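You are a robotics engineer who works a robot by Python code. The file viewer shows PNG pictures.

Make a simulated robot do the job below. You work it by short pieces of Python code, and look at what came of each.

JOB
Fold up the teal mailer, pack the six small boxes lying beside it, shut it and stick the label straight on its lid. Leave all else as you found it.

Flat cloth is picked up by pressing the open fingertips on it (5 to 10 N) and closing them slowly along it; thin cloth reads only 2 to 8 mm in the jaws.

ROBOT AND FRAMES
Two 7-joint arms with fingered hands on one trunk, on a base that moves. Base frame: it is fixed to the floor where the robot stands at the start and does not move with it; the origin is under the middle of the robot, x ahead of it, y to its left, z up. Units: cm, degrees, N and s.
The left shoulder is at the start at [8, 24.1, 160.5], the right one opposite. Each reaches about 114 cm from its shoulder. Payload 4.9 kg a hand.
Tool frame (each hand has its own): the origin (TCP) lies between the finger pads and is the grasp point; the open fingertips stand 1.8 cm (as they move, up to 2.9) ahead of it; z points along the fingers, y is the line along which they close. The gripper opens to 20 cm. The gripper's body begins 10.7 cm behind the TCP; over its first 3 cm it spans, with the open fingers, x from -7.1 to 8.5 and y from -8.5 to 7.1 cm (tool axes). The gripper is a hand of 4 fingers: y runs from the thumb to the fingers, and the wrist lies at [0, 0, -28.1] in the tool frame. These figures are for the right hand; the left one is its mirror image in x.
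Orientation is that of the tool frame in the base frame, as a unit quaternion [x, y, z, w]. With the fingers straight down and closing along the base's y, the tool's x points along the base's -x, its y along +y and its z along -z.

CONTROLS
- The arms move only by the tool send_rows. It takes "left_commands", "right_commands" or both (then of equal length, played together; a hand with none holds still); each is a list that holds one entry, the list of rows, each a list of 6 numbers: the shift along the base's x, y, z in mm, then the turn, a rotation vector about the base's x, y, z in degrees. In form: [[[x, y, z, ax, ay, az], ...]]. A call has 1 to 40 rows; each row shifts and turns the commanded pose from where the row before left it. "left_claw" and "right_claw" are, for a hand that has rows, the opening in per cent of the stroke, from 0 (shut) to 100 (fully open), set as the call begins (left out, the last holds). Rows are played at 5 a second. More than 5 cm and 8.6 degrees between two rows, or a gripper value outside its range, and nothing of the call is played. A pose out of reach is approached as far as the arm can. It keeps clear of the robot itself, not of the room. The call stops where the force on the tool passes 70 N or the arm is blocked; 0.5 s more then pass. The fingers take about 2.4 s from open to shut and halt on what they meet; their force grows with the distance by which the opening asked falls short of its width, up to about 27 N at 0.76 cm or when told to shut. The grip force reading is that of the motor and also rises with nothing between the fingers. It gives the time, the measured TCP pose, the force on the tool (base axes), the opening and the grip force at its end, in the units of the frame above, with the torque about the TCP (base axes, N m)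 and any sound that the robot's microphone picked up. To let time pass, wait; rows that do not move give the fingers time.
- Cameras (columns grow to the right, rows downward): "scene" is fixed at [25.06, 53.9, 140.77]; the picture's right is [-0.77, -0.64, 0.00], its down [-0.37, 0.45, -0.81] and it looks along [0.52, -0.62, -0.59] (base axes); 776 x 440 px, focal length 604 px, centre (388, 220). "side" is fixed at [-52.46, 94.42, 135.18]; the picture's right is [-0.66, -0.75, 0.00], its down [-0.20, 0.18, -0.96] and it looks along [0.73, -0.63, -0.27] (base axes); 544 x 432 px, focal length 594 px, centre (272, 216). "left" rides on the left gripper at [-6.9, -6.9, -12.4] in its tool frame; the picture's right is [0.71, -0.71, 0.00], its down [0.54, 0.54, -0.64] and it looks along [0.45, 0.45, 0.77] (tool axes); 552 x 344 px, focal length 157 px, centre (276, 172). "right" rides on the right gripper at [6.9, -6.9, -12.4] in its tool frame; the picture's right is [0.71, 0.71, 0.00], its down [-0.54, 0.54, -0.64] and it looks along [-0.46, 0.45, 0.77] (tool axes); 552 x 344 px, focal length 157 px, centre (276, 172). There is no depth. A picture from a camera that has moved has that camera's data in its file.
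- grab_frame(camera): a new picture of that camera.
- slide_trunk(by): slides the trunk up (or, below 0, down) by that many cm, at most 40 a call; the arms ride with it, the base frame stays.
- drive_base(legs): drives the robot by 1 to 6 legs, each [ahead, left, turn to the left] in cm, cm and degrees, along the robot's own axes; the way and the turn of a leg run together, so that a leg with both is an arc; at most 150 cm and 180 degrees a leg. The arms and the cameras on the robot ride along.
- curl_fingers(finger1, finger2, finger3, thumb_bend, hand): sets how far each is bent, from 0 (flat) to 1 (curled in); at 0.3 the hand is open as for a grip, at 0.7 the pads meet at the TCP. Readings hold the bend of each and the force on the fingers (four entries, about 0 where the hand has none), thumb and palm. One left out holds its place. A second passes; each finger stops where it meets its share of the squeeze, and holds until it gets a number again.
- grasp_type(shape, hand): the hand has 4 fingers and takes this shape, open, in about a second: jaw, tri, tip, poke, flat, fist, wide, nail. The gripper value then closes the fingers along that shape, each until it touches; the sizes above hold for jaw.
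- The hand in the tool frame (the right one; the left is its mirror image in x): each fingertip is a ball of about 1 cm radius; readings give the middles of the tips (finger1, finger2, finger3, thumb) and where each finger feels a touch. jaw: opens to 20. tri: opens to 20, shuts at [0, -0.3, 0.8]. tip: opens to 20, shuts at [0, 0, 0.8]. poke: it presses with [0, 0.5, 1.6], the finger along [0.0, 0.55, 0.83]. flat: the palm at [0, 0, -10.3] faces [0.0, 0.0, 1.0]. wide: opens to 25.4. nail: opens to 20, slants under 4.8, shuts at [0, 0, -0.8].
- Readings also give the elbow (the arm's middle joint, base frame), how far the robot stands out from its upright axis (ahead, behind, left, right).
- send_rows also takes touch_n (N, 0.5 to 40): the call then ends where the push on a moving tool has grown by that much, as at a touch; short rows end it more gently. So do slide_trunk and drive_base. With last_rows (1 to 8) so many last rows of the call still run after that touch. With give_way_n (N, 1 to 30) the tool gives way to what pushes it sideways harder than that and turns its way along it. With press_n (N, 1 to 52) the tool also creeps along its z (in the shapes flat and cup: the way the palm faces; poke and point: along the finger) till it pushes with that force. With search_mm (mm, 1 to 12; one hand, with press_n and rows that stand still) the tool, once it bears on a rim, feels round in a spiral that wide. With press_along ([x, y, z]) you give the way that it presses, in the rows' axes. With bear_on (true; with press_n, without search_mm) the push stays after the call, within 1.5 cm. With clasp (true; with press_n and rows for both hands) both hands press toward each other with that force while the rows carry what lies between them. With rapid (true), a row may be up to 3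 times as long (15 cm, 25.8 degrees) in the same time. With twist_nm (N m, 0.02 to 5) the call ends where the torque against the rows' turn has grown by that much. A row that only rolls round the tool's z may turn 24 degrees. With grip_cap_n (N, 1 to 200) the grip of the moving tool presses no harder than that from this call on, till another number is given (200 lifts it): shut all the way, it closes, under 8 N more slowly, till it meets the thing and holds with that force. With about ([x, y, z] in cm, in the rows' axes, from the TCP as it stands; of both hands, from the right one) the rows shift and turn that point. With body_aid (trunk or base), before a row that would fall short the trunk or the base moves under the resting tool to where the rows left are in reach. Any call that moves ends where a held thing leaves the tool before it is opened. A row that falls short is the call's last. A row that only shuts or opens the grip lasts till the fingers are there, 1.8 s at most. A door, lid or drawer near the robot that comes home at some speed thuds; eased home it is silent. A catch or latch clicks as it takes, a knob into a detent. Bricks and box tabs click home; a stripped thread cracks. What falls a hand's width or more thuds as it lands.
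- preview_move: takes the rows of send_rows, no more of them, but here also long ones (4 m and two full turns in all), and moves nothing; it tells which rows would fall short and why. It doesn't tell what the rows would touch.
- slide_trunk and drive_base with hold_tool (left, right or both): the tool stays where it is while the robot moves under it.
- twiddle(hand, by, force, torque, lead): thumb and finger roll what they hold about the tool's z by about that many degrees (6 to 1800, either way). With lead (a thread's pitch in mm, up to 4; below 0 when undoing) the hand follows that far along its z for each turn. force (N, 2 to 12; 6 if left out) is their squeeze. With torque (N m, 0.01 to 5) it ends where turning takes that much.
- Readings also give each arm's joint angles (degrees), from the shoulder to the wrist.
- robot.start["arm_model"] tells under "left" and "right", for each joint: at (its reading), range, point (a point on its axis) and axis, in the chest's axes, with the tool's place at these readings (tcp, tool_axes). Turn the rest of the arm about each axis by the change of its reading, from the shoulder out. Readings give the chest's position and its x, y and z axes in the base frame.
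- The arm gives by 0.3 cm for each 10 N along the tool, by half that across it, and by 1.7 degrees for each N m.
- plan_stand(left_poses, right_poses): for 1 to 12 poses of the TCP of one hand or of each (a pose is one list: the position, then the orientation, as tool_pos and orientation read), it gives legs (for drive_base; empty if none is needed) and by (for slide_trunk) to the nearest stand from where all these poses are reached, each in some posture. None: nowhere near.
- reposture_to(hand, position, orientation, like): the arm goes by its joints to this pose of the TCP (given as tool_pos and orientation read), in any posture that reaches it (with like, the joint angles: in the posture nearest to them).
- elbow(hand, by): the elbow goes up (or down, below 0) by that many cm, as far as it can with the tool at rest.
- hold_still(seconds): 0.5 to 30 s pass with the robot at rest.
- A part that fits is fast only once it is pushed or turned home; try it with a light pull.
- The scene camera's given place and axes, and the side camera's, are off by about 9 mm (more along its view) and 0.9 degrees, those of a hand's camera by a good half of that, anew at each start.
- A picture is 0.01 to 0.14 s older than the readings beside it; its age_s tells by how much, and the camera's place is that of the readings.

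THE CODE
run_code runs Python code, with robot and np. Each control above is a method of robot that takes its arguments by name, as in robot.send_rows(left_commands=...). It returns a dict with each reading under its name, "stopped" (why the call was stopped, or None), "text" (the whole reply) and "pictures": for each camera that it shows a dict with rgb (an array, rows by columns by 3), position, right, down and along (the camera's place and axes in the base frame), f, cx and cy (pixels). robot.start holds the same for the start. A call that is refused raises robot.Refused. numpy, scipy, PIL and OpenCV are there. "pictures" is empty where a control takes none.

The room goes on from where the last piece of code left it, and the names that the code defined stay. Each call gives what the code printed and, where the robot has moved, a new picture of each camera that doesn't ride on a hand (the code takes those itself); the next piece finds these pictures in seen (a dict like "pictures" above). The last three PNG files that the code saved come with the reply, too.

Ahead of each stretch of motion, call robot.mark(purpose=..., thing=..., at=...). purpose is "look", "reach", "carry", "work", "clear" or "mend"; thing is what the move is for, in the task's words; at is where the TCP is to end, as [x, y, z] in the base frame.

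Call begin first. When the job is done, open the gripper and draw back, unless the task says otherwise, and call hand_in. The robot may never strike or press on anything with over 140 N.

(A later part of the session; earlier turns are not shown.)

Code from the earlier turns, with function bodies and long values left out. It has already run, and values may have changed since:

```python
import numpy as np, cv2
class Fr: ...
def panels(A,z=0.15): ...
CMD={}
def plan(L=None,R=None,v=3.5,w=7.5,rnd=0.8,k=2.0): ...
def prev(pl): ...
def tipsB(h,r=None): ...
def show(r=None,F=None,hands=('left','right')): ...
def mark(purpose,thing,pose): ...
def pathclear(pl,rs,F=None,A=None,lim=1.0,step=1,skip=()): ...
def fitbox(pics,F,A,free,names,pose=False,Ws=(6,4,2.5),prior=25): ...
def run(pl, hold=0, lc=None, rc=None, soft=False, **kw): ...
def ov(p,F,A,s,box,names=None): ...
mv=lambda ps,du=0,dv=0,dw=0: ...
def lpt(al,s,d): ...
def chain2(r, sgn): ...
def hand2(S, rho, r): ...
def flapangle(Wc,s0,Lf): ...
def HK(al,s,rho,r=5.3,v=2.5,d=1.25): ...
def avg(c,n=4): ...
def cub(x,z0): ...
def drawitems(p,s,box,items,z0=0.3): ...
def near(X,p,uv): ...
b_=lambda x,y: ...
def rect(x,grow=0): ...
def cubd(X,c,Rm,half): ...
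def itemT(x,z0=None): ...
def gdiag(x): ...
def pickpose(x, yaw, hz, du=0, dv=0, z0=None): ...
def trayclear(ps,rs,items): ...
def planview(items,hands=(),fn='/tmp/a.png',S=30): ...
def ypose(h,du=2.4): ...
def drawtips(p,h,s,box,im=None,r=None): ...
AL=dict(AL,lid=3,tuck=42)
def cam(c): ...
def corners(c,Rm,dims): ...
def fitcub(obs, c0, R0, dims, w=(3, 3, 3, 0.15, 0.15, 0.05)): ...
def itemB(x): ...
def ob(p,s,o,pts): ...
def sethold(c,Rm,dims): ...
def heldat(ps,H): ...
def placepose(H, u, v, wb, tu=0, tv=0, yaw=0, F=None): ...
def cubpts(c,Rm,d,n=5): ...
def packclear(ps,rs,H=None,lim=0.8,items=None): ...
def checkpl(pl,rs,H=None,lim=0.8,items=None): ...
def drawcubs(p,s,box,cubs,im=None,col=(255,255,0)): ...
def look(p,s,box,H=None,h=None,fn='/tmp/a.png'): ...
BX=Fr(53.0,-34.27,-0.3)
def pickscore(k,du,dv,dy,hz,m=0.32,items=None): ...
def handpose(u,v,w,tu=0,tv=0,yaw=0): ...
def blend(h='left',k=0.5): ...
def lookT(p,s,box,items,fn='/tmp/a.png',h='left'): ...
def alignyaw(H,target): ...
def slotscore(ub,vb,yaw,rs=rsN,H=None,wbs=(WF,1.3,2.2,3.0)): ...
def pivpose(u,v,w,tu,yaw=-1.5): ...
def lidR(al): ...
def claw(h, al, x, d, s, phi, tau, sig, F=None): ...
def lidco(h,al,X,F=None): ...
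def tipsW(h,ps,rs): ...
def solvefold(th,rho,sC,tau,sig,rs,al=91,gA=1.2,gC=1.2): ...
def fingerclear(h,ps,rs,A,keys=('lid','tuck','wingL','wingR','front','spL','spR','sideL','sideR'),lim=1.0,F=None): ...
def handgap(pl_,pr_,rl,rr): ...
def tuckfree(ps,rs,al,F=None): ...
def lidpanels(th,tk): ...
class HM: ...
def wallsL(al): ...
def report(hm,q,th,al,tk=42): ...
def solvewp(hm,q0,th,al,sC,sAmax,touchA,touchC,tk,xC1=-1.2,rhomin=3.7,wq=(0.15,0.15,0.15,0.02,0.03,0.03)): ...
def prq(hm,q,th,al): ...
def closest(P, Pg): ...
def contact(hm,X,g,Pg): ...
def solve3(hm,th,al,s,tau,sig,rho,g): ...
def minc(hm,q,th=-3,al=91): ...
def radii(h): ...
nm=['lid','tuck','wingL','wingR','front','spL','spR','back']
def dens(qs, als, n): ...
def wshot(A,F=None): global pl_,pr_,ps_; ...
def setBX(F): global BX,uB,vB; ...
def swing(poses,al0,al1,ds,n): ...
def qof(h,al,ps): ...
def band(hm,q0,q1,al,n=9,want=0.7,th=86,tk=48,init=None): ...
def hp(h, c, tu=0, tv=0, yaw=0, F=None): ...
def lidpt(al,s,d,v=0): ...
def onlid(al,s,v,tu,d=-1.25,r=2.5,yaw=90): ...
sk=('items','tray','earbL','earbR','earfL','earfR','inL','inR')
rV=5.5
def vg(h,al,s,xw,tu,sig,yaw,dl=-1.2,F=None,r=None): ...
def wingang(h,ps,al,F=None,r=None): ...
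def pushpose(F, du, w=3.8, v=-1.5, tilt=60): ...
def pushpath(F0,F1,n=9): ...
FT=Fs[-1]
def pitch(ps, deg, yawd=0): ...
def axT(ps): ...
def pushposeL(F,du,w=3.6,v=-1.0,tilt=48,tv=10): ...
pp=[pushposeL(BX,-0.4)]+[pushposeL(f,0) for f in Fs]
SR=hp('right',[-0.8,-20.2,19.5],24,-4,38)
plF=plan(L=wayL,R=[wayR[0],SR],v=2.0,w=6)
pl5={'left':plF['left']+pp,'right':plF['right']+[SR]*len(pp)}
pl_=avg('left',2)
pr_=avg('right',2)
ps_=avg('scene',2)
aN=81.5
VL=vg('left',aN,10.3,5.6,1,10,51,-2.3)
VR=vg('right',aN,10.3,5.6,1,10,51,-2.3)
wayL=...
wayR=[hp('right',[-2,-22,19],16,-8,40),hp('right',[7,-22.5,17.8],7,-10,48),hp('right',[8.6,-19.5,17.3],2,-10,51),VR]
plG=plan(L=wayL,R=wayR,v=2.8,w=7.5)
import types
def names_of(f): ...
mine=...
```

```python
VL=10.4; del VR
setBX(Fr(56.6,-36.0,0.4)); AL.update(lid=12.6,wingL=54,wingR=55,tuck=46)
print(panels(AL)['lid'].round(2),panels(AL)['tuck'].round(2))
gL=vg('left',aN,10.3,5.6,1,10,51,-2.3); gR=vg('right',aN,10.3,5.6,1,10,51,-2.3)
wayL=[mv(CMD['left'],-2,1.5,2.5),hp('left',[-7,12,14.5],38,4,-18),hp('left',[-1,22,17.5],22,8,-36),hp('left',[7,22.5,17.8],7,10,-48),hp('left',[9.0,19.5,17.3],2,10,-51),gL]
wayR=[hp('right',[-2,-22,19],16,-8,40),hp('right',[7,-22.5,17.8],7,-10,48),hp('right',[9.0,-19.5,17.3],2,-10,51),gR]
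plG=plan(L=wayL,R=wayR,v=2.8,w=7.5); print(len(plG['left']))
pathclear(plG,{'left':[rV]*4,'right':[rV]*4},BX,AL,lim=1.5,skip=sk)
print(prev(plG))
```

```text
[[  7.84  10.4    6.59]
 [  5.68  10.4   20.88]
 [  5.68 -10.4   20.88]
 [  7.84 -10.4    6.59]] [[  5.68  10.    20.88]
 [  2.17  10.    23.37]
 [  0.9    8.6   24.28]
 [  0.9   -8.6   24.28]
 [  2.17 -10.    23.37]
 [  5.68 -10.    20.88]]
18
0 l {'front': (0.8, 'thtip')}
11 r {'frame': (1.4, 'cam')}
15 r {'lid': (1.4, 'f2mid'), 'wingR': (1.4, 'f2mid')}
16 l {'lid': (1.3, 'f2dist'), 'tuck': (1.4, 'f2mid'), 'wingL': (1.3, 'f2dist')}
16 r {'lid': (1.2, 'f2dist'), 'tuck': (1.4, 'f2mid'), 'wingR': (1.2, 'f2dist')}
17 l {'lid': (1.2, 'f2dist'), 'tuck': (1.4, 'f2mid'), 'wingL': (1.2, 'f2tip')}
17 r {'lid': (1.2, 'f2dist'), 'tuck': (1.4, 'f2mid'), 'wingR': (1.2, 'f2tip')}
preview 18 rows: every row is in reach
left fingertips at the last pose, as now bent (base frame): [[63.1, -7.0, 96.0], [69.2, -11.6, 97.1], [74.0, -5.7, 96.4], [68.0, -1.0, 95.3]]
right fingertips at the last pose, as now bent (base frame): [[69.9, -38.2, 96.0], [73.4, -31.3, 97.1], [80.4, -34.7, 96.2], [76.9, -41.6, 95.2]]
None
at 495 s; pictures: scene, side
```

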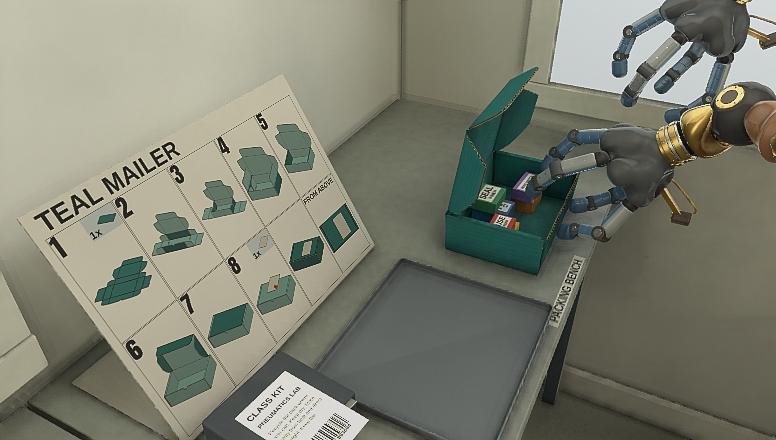

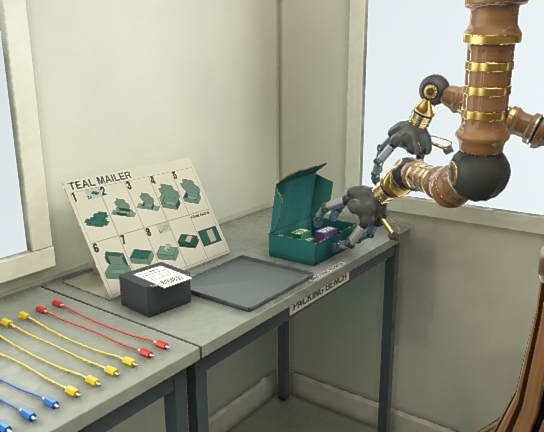

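```python
wayR=[hp('right',[-2,-21.5,19],16,-4,34),hp('right',[7,-22,17.8],7,-4,40),hp('right',[9.2,-19.3,17.3],2,-7,47),gR]
plG=plan(L=wayL,R=wayR,v=2.8,w=7.5)
pathclear({'right':plG['right']},{'left':[rV]*4,'right':[rV]*4},BX,AL,lim=3,skip=sk+('lid','tuck','wingR'))
pathclear(plG,{'left':[rV]*4,'right':[rV]*4},BX,AL,lim=1.1,skip=sk)
mark('reach','side wings of the mailer lid, from outside',gL)
run(plG)
show(F=BX)
def wshot2(A,F=None,bl=(60,0,460,344),br=(90,0,490,344)):
    global pl_,pr_,ps_
    F=F or BX; n_=nm+['sideL','sideR']
    pl_=avg('left',3); pr_=avg('right',3); ps_=avg('scene',3)
    ov(pl_,F,A,3,bl,n_).save('/tmp/a.png'); ov(pr_,F,A,3,br,n_).save('/tmp/b.png'); ov(ps_,F,A,4.5,(400,70,640,300),nm+['sideL']).save('/tmp/c.png')
wshot2(AL)
```

```text
0 l {'front': (0.8, 'thtip')}
t 498.8 stopped None | chest [-0.24, -28.63, 158.73] []
  left tcp [ 9.33 15.7  16.94] err [ 0.18  0.11 -0.03] 0.4 F [-0.8  0.1  0. ] M [-0.02  0.   -0.04] w 8.84 ff [0.0, 0.0, 0.0, 0.0, 0.0, 0.1]
     tips [[4.0, 16.1, 15.9], [8.7, 10.3, 17.1], [14.8, 15.1, 16.5], [9.9, 21.1, 15.2]] q [-4, 26, -9, 76, 14, -98, -80] elbowT [25. -6. 40.]
  right tcp [  9.18 -15.57  17.  ] err [0.03 0.02 0.03] 0.2 F [-0.1 -0.8  0.7] M [ 0.01 -0.02  0.01] w 8.88 ff [0.0, 0.1, 0.0, 0.0, 0.0, 0.1]
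     tips [[3.8, -16.0, 16.1], [8.7, -10.1, 17.1], [14.7, -14.9, 16.4], [9.7, -20.8, 15.3]] q [-15, 27, 28, 78, -2, -102, -107] elbowT [ 24. -48.  40.]
at 499 s; pictures: scene, side, a.png, b.png, c.png
```

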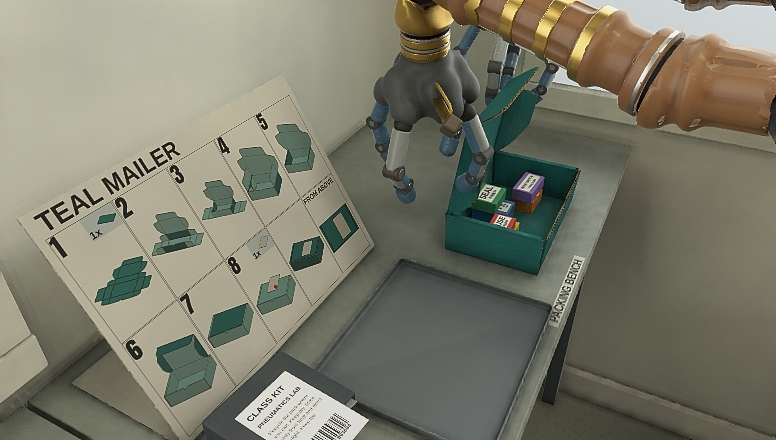

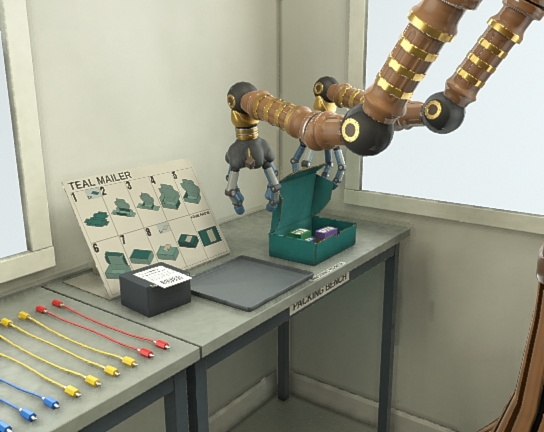

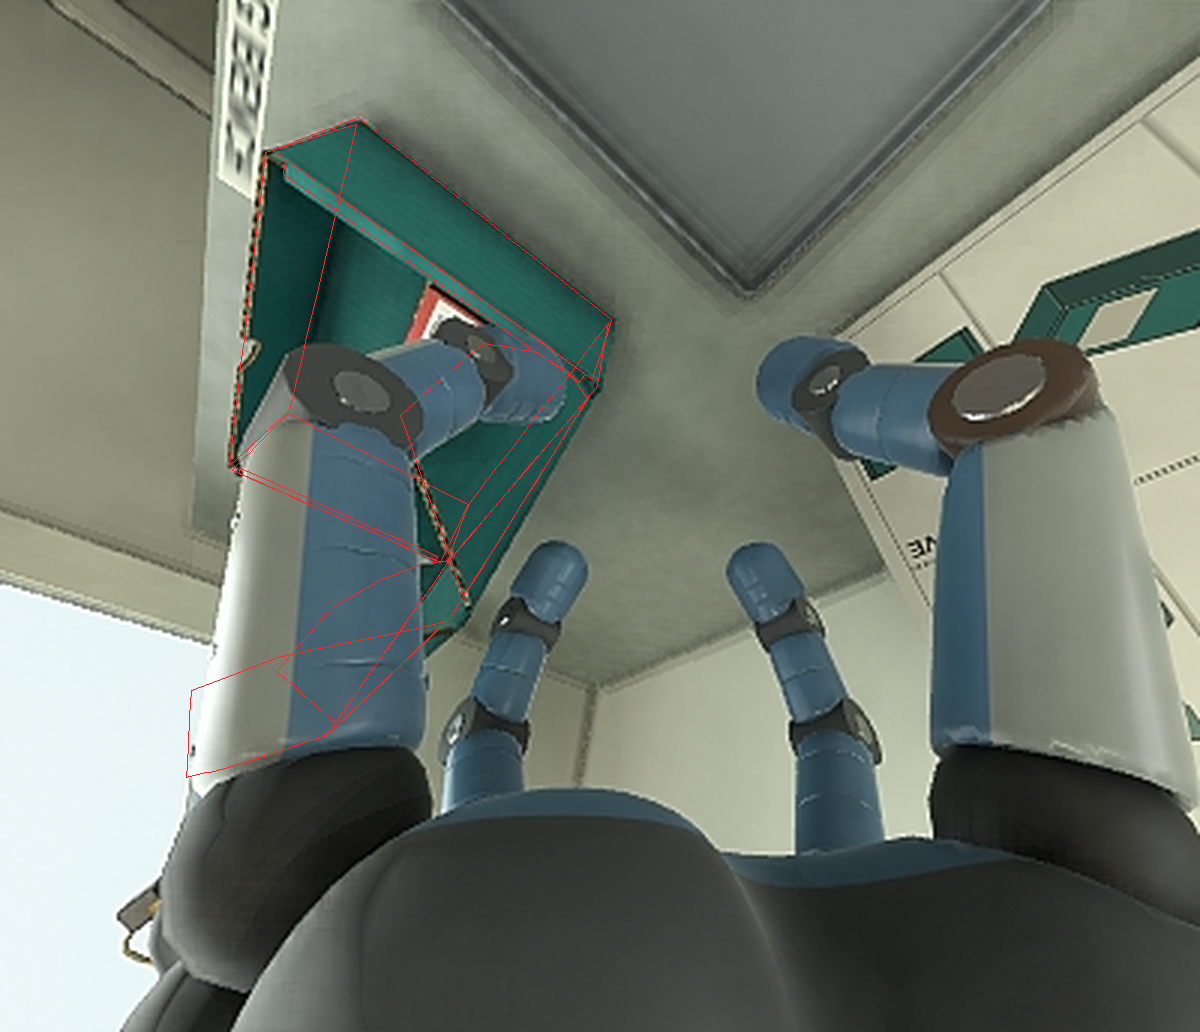

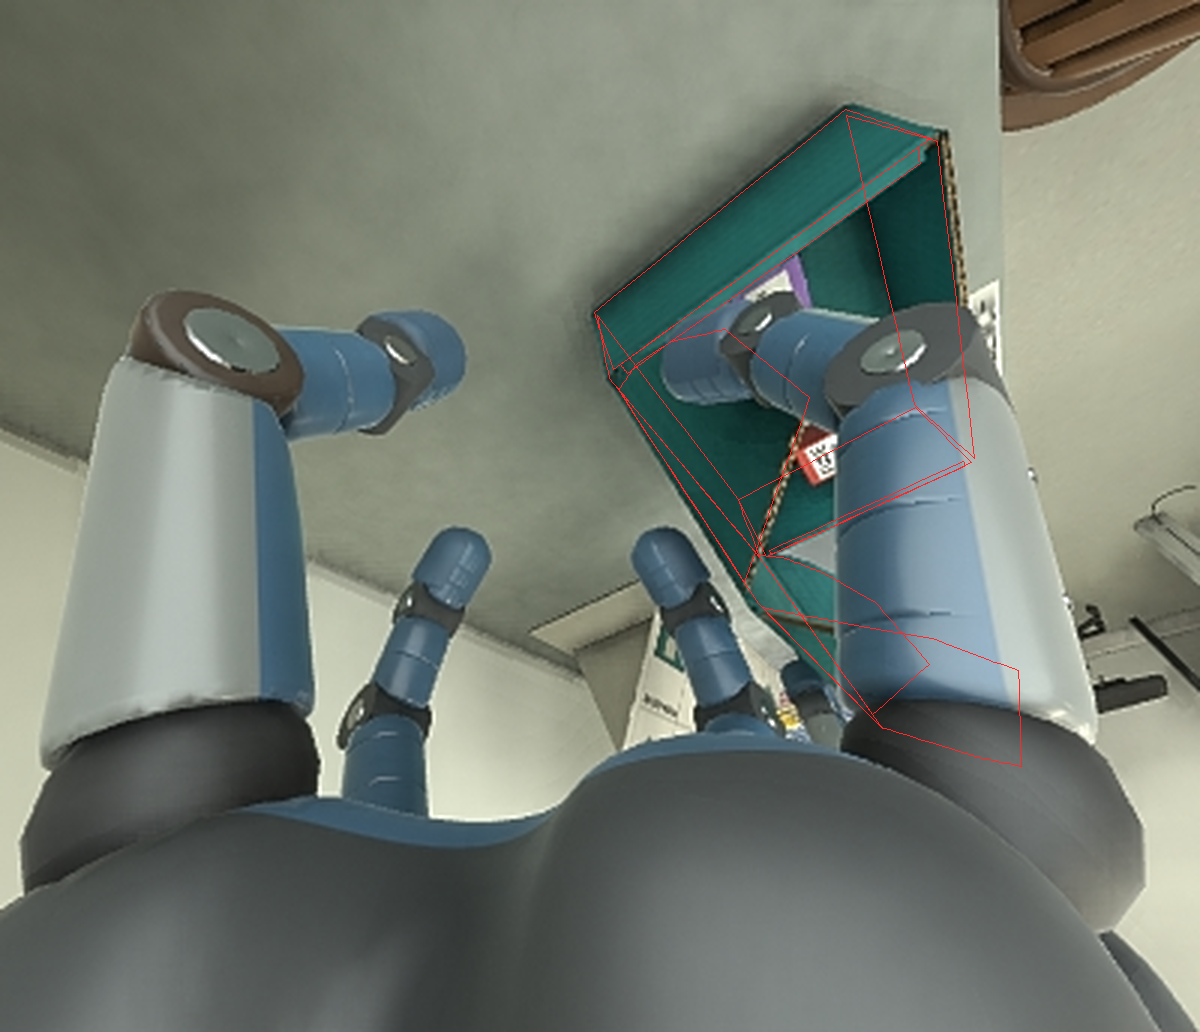

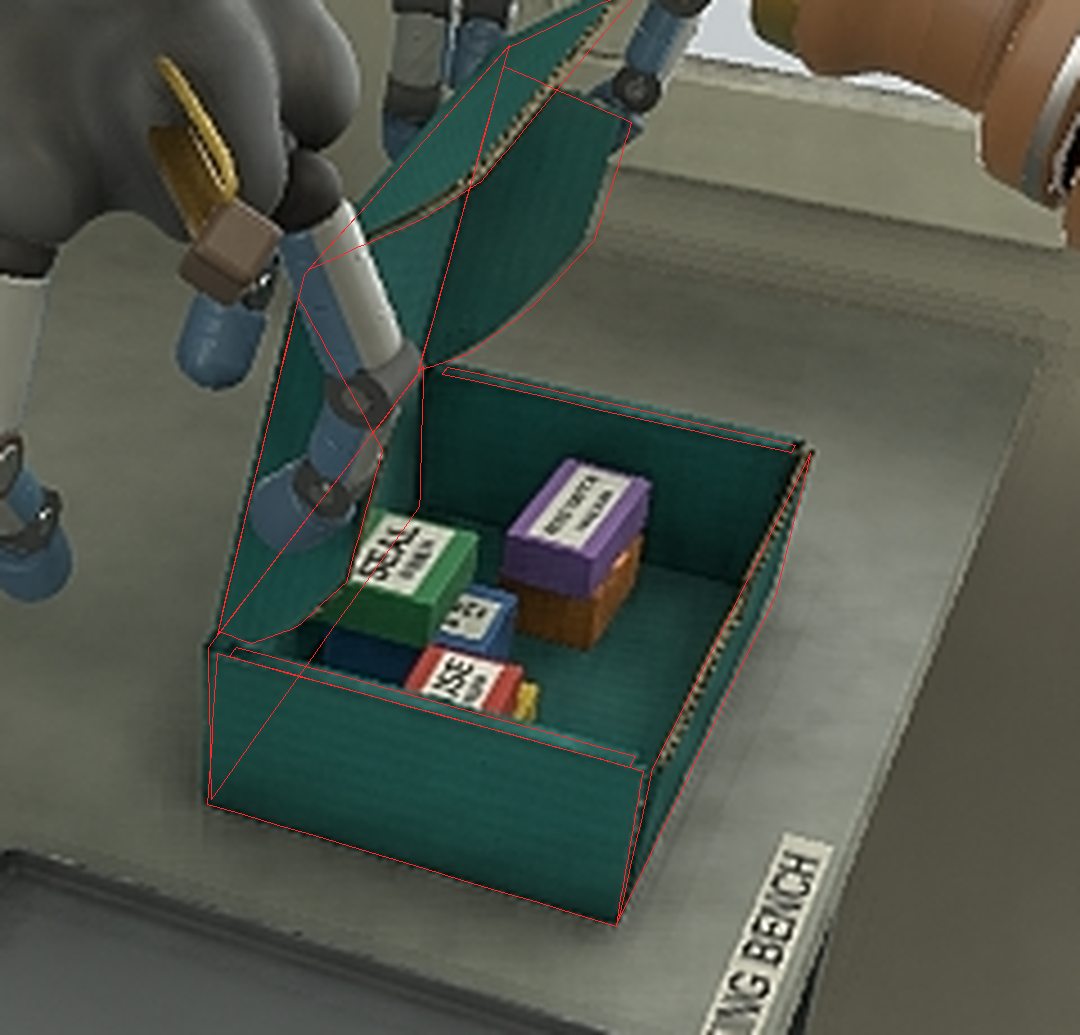

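```python
blend('left',0.5)
from scipy.interpolate import PchipInterpolator as Pc
def vgrows(W,n,wts=(.17,1,1,.08,.08,.08,1),F=None):
    Z=np.array(W,float); t=np.r_[0,np.cumsum(np.sqrt(((np.diff(Z,axis=0)*wts)**2).sum(1)))]
    Y=Pc(t,Z)(np.linspace(0,t[-1],n+1)[1:])
    return {h:[vg(h,*y,F=F) for y in Y] for h in ('left','right')}
W1=[(81.5,10.3,5.6,1,10,51,-2.3),(81.5,10.0,3.8,1,10,51,-1.9),(81.5,9.5,2.0,1,10,51,-1.6),(81,9.1,0.7,2,10,51,-1.3),(75,8.8,0.6,5,10,51,-1.15),(70,8.5,0.6,8,10,51,-1.15)]
pl6=vgrows(W1,11)
mark('work','fold in the side wings and lower the mailer lid',pl6['left'][-1])
run(pl6,hold=2); show(F=BX)
wshot2(dict(AL,lid=24,wingL=97,wingR=97))
```

```text
>> ['left_mean force: [-0.78, 2.26, 0.53]', 'left_touch: [[-5.29, 0.8, 0.9], -, -, -]', 'right_mean force: [0.76, -1.96, 0.91]', 'right_touch: [[5.27, 0.82, 1.05], -, -, -]']
t 501.7 stopped None | chest [-0.23, -28.5, 158.69] [('left_touch', [[-5.29, 0.8, 0.9], None, None, None]), ('right_touch', [[5.27, 0.82, 1.05], None, None, None])]
  left tcp [ 6.56 10.72 14.99] err [0.08 0.01 0.1 ] 0.5 F [0.6 2.1 1.1] M [ 0.03  0.04 -0.09] w 8.92 ff [1.9, 0.0, 0.1, 0.0, 0.1, 0.0]
     tips [[1.2, 11.0, 13.4], [6.0, 5.4, 15.1], [12.1, 10.1, 15.1], [7.3, 16.1, 13.3]] q [-8, 20, -11, 83, 11, -91, -75] elbowT [20. -7. 38.]
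  right tcp [  6.5  -10.67  14.74] err [ 0.03  0.03 -0.15] 0.6 F [-0.1 -1.8  0.4] M [-0.04  0.03  0.11] w 8.88 ff [2.0, 0.1, 0.0, 0.0, 0.1, 0.1]
     tips [[1.3, -11.0, 13.2], [6.0, -5.3, 14.7], [12.0, -10.0, 14.8], [7.2, -16.0, 13.1]] q [-22, 18, 27, 87, 2, -96, -101] elbowT [ 18. -47.  37.]
at 502 s; pictures: scene, side, a.png, b.png, c.png
```

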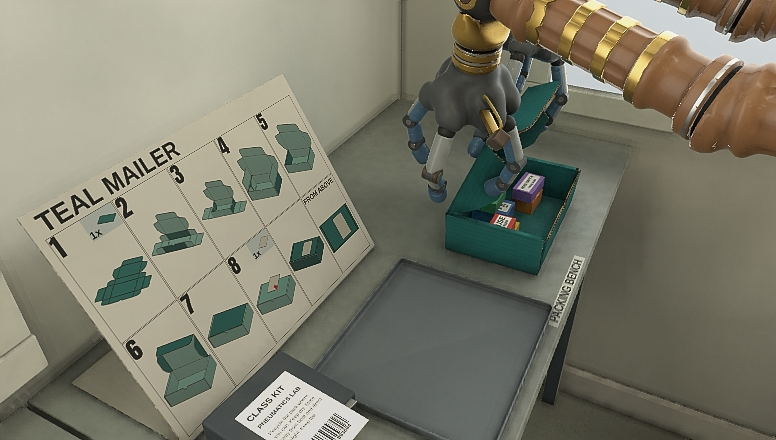

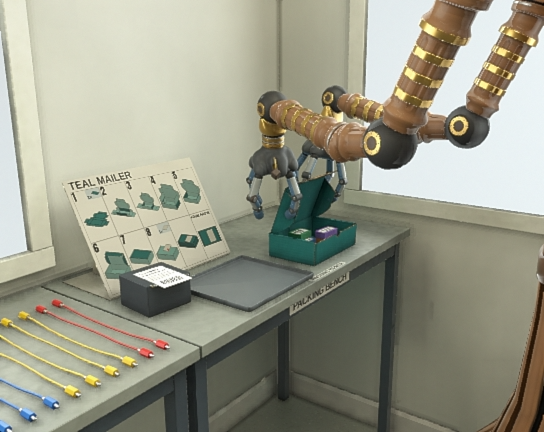

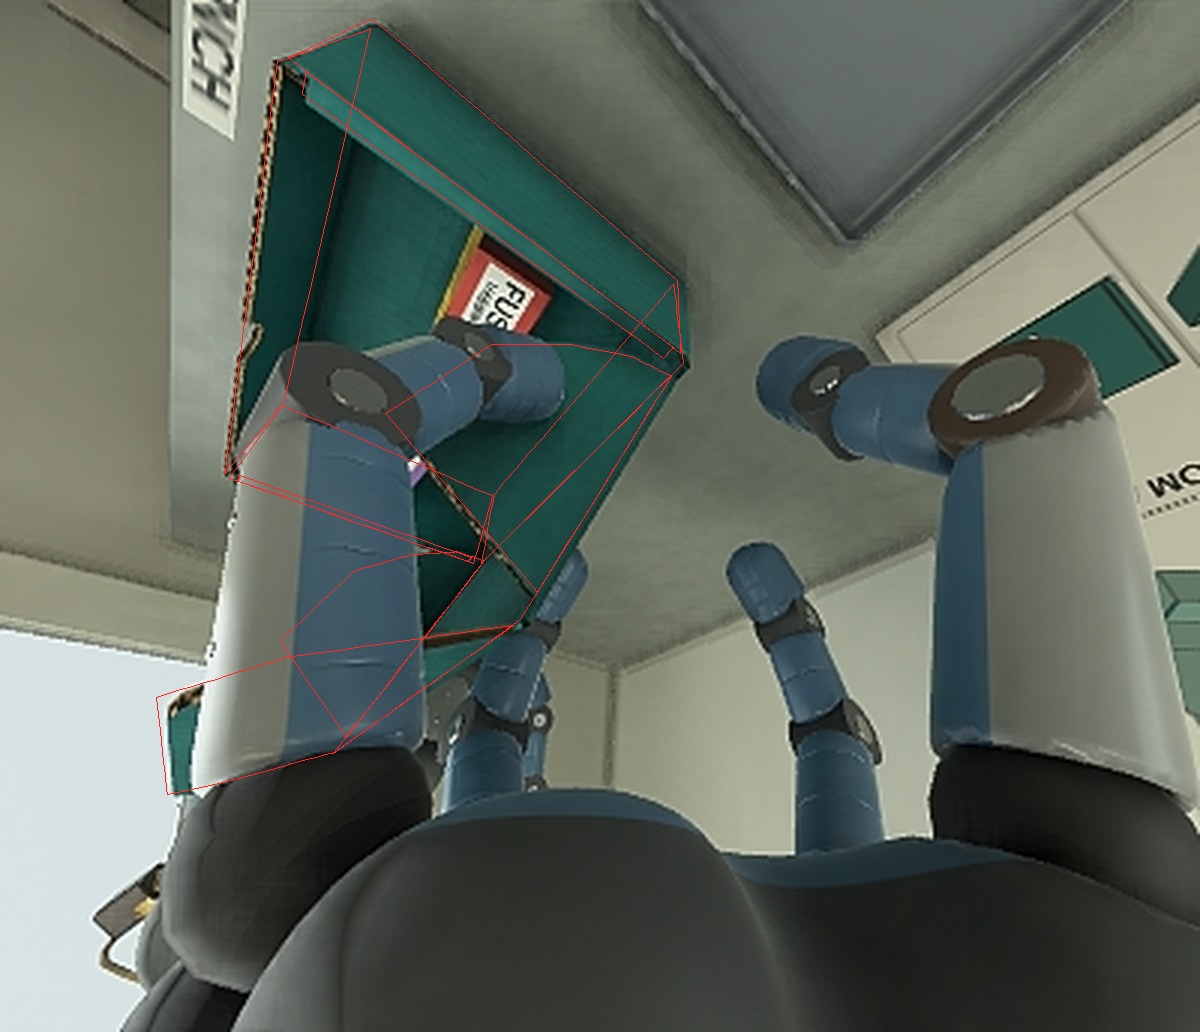

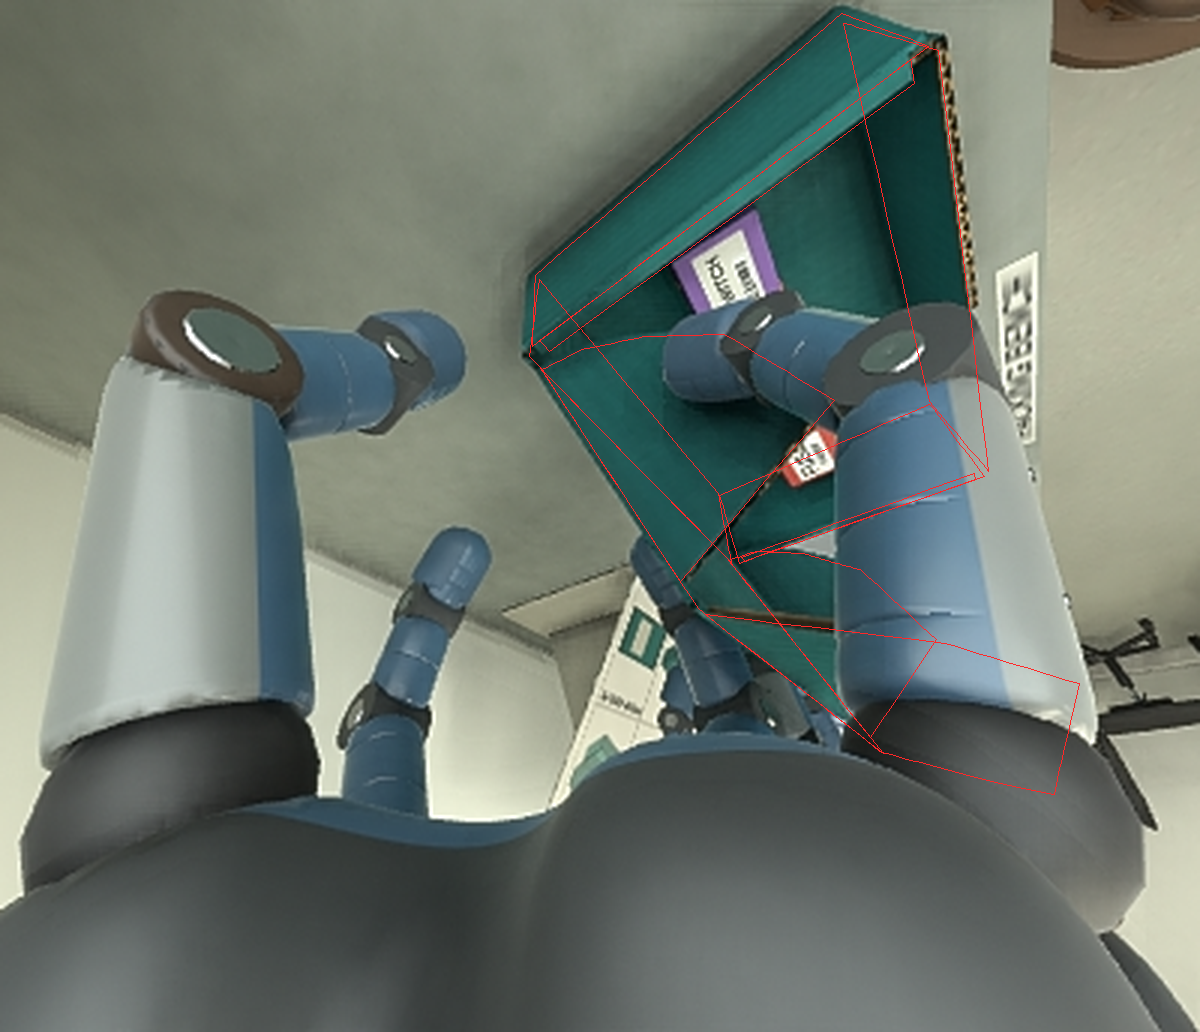

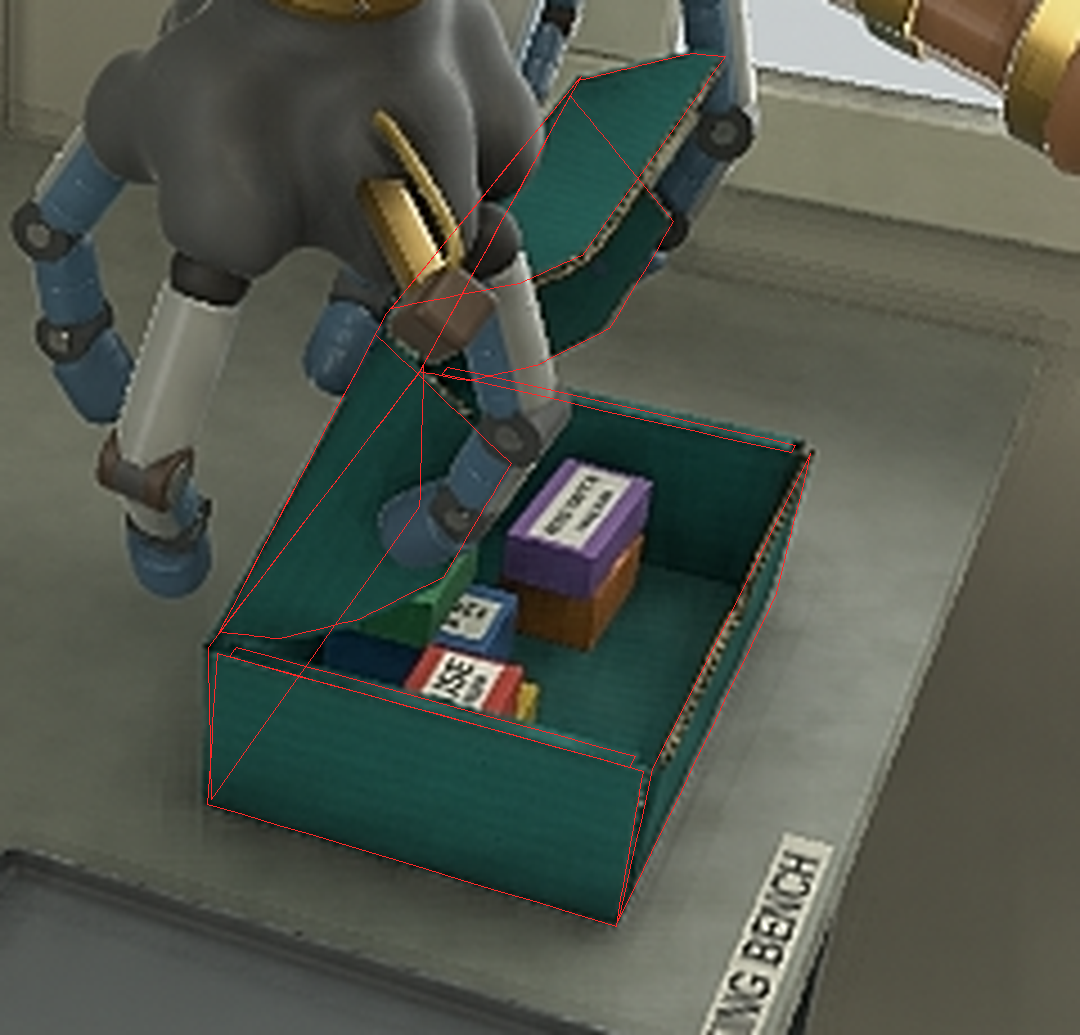

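```python
W2=[(70,8.5,0.6,8,10,51,-1.15),(60,8.1,0.6,13,10,51,-1.15),(51,7.7,0.6,15,10,51,-1.15),(45,7.5,0.9,14,10,51,-1.15),(39,7.4,1.6,11,9,51,-1.15),(32,7.3,2.0,7,8,51,-1.15)]
pl7=vgrows(W2,12)
mark('work','lower the mailer lid with its wings inside the walls',pl7['left'][-1])
run(pl7,hold=2); show(F=BX)
AL.update(lid=62,wingL=87,wingR=87)
wshot2(AL)
```

```text
>> ['left_mean force: [1.01, -0.05, 0.53]', 'left_touch: [[-5.68, 0.88, 0.96], [-0.93, 5.42, 1.22], -, -]', 'right_mean force: [0.57, -0.23, 0.92]', 'right_touch: [[5.61, 0.8, 0.99], -, -, -]']
t 505.0 stopped None | chest [-0.31, -28.58, 158.7] [('left_touch', [[-5.68, 0.88, 0.96], [-0.93, 5.42, 1.22], None, None]), ('right_touch', [[5.61, 0.8, 0.99], None, None, None])]
  left tcp [ 2.68 12.06 11.6 ] err [-0.05  0.03  0.06] 0.2 F [0.6 0.4 0.2] M [-0.03  0.03 -0.01] w 8.89 ff [0.4, 0.9, 0.0, 0.0, 0.1, 0.0]
     tips [[-2.6, 12.4, 10.0], [2.2, 6.6, 11.4], [8.2, 11.5, 11.6], [3.3, 17.5, 10.1]] q [-8, 15, -12, 85, 8, -90, -75] elbowT [16. -7. 37.]
  right tcp [  2.58 -11.92  11.46] err [-0.15  0.12 -0.08] 0.4 F [-0.3 -1.  -0.6] M [0.01 0.01 0.04] w 8.86 ff [0.7, 0.0, 0.1, 0.0, 0.0, 0.1]
     tips [[-2.7, -12.4, 9.9], [2.1, -6.5, 11.3], [8.1, -11.3, 11.4], [3.2, -17.3, 10.0]] q [-22, 13, 27, 89, 2, -94, -100] elbowT [ 14. -49.  36.]
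at 505 s; pictures: scene, side, a.png, b.png, c.png
```

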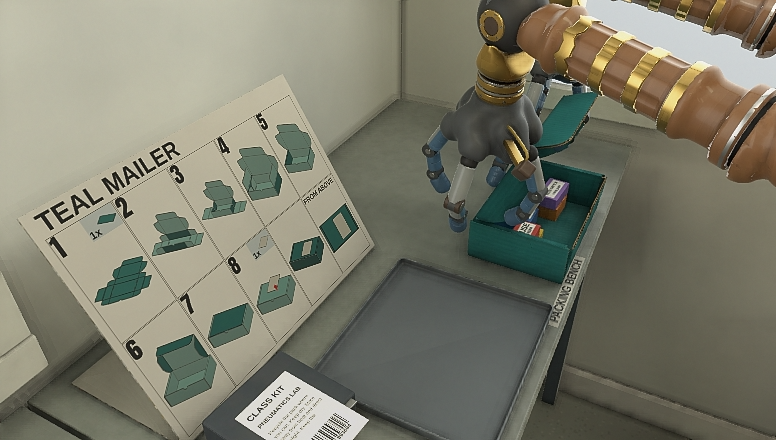

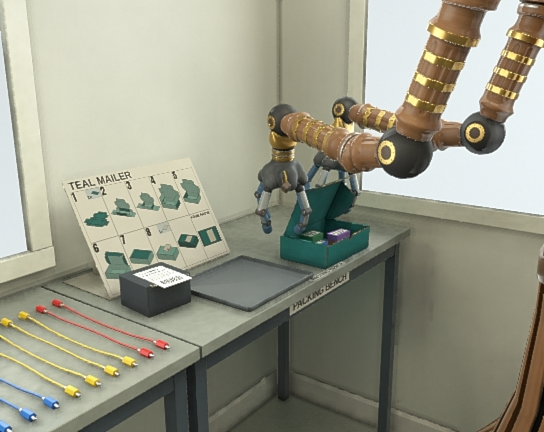

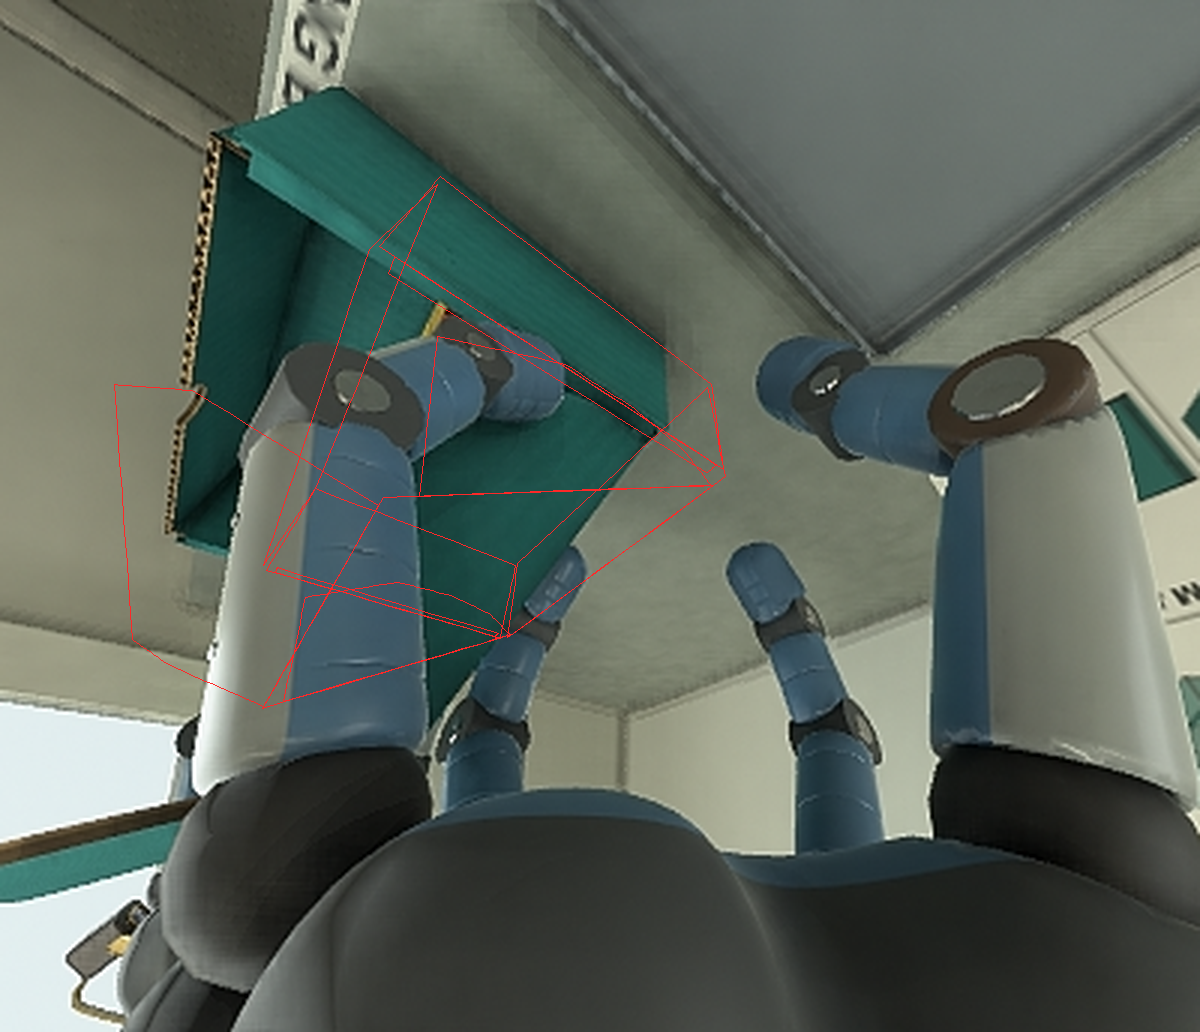

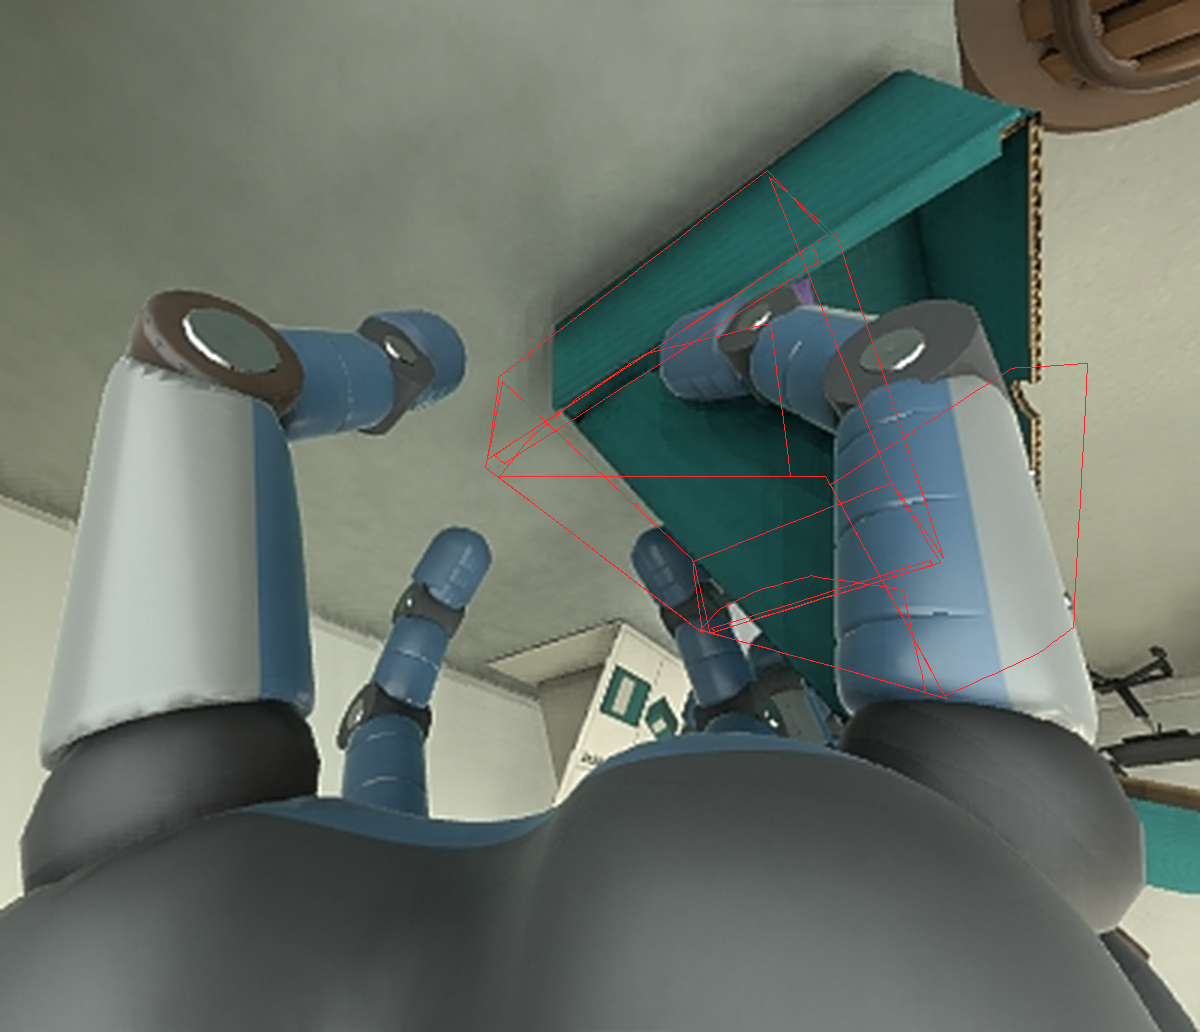

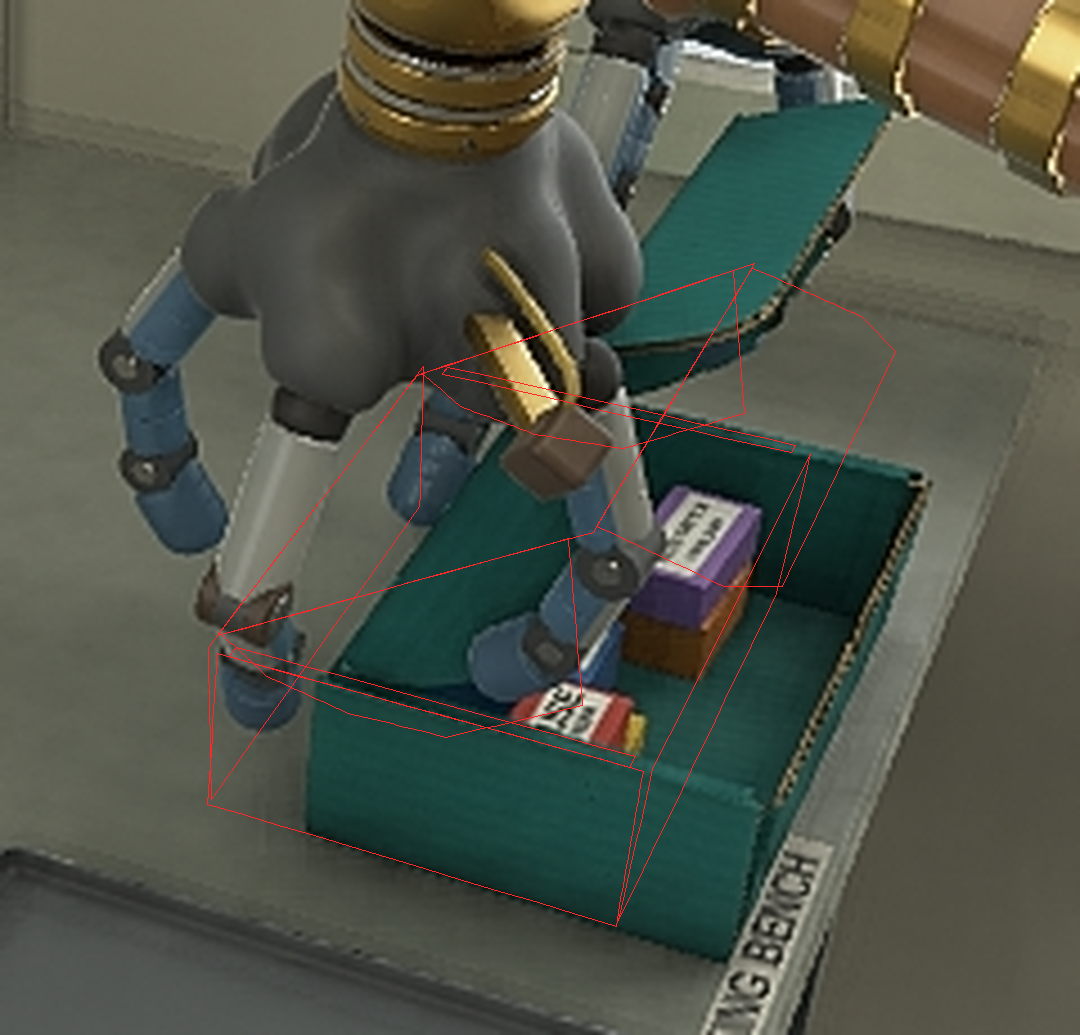

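```python
F2,A2=fitbox([pl_,pr_,ps_],Fr(52,-36,0),dict(AL,lid=33,wingL=83,wingR=83),['lid','wingL','wingR','tuck'],['wingL','wingR','tuck','sideL','sideR','lid','front'],pose=True,Ws=(6,4,2.5))
n_=nm+['sideL','sideR']
ov(pl_,F2,A2,3,(60,0,460,344),n_).save('/tmp/a.png'); ov(pr_,F2,A2,3,(90,0,490,344),n_).save('/tmp/b.png'); ov(ps_,F2,A2,4.5,(400,70,640,300),nm+['sideL']).save('/tmp/c.png')
for h in ('left','right'): print(h,lidco(h,94-A2['lid'],tipsB(h),F2).round(1).tolist(),F2.inv(tipsB(h)).round(1).tolist())
```

```text
fit {'lid': (30.8, 0.2), 'wingL': (83.0, 25.0), 'wingR': (82.0, 5.7), 'tuck': (38.7, 0.5), 'a': (52.6, 0.0), 'b': (-35.9, 0.1), 'h': (-0.5, 0.2)} 178 0.93
left [[1.9, 4.4, 6.1], [-3.8, -0.6, 5.1], [1.2, -6.0, 2.6], [7.1, -0.9, 3.5]] [[1.2, 12.3, 10.0], [6.1, 6.6, 11.4], [12.1, 11.6, 11.6], [7.1, 17.5, 10.1]]
right [[2.1, 4.2, 5.8], [-3.9, -0.7, 4.9], [0.8, -6.2, 2.2], [6.8, -1.3, 3.2]] [[1.5, -12.5, 9.9], [6.3, -6.5, 11.3], [12.3, -11.2, 11.4], [7.5, -17.2, 10.0]]
at 505 s; pictures: a.png, b.png, c.png
```

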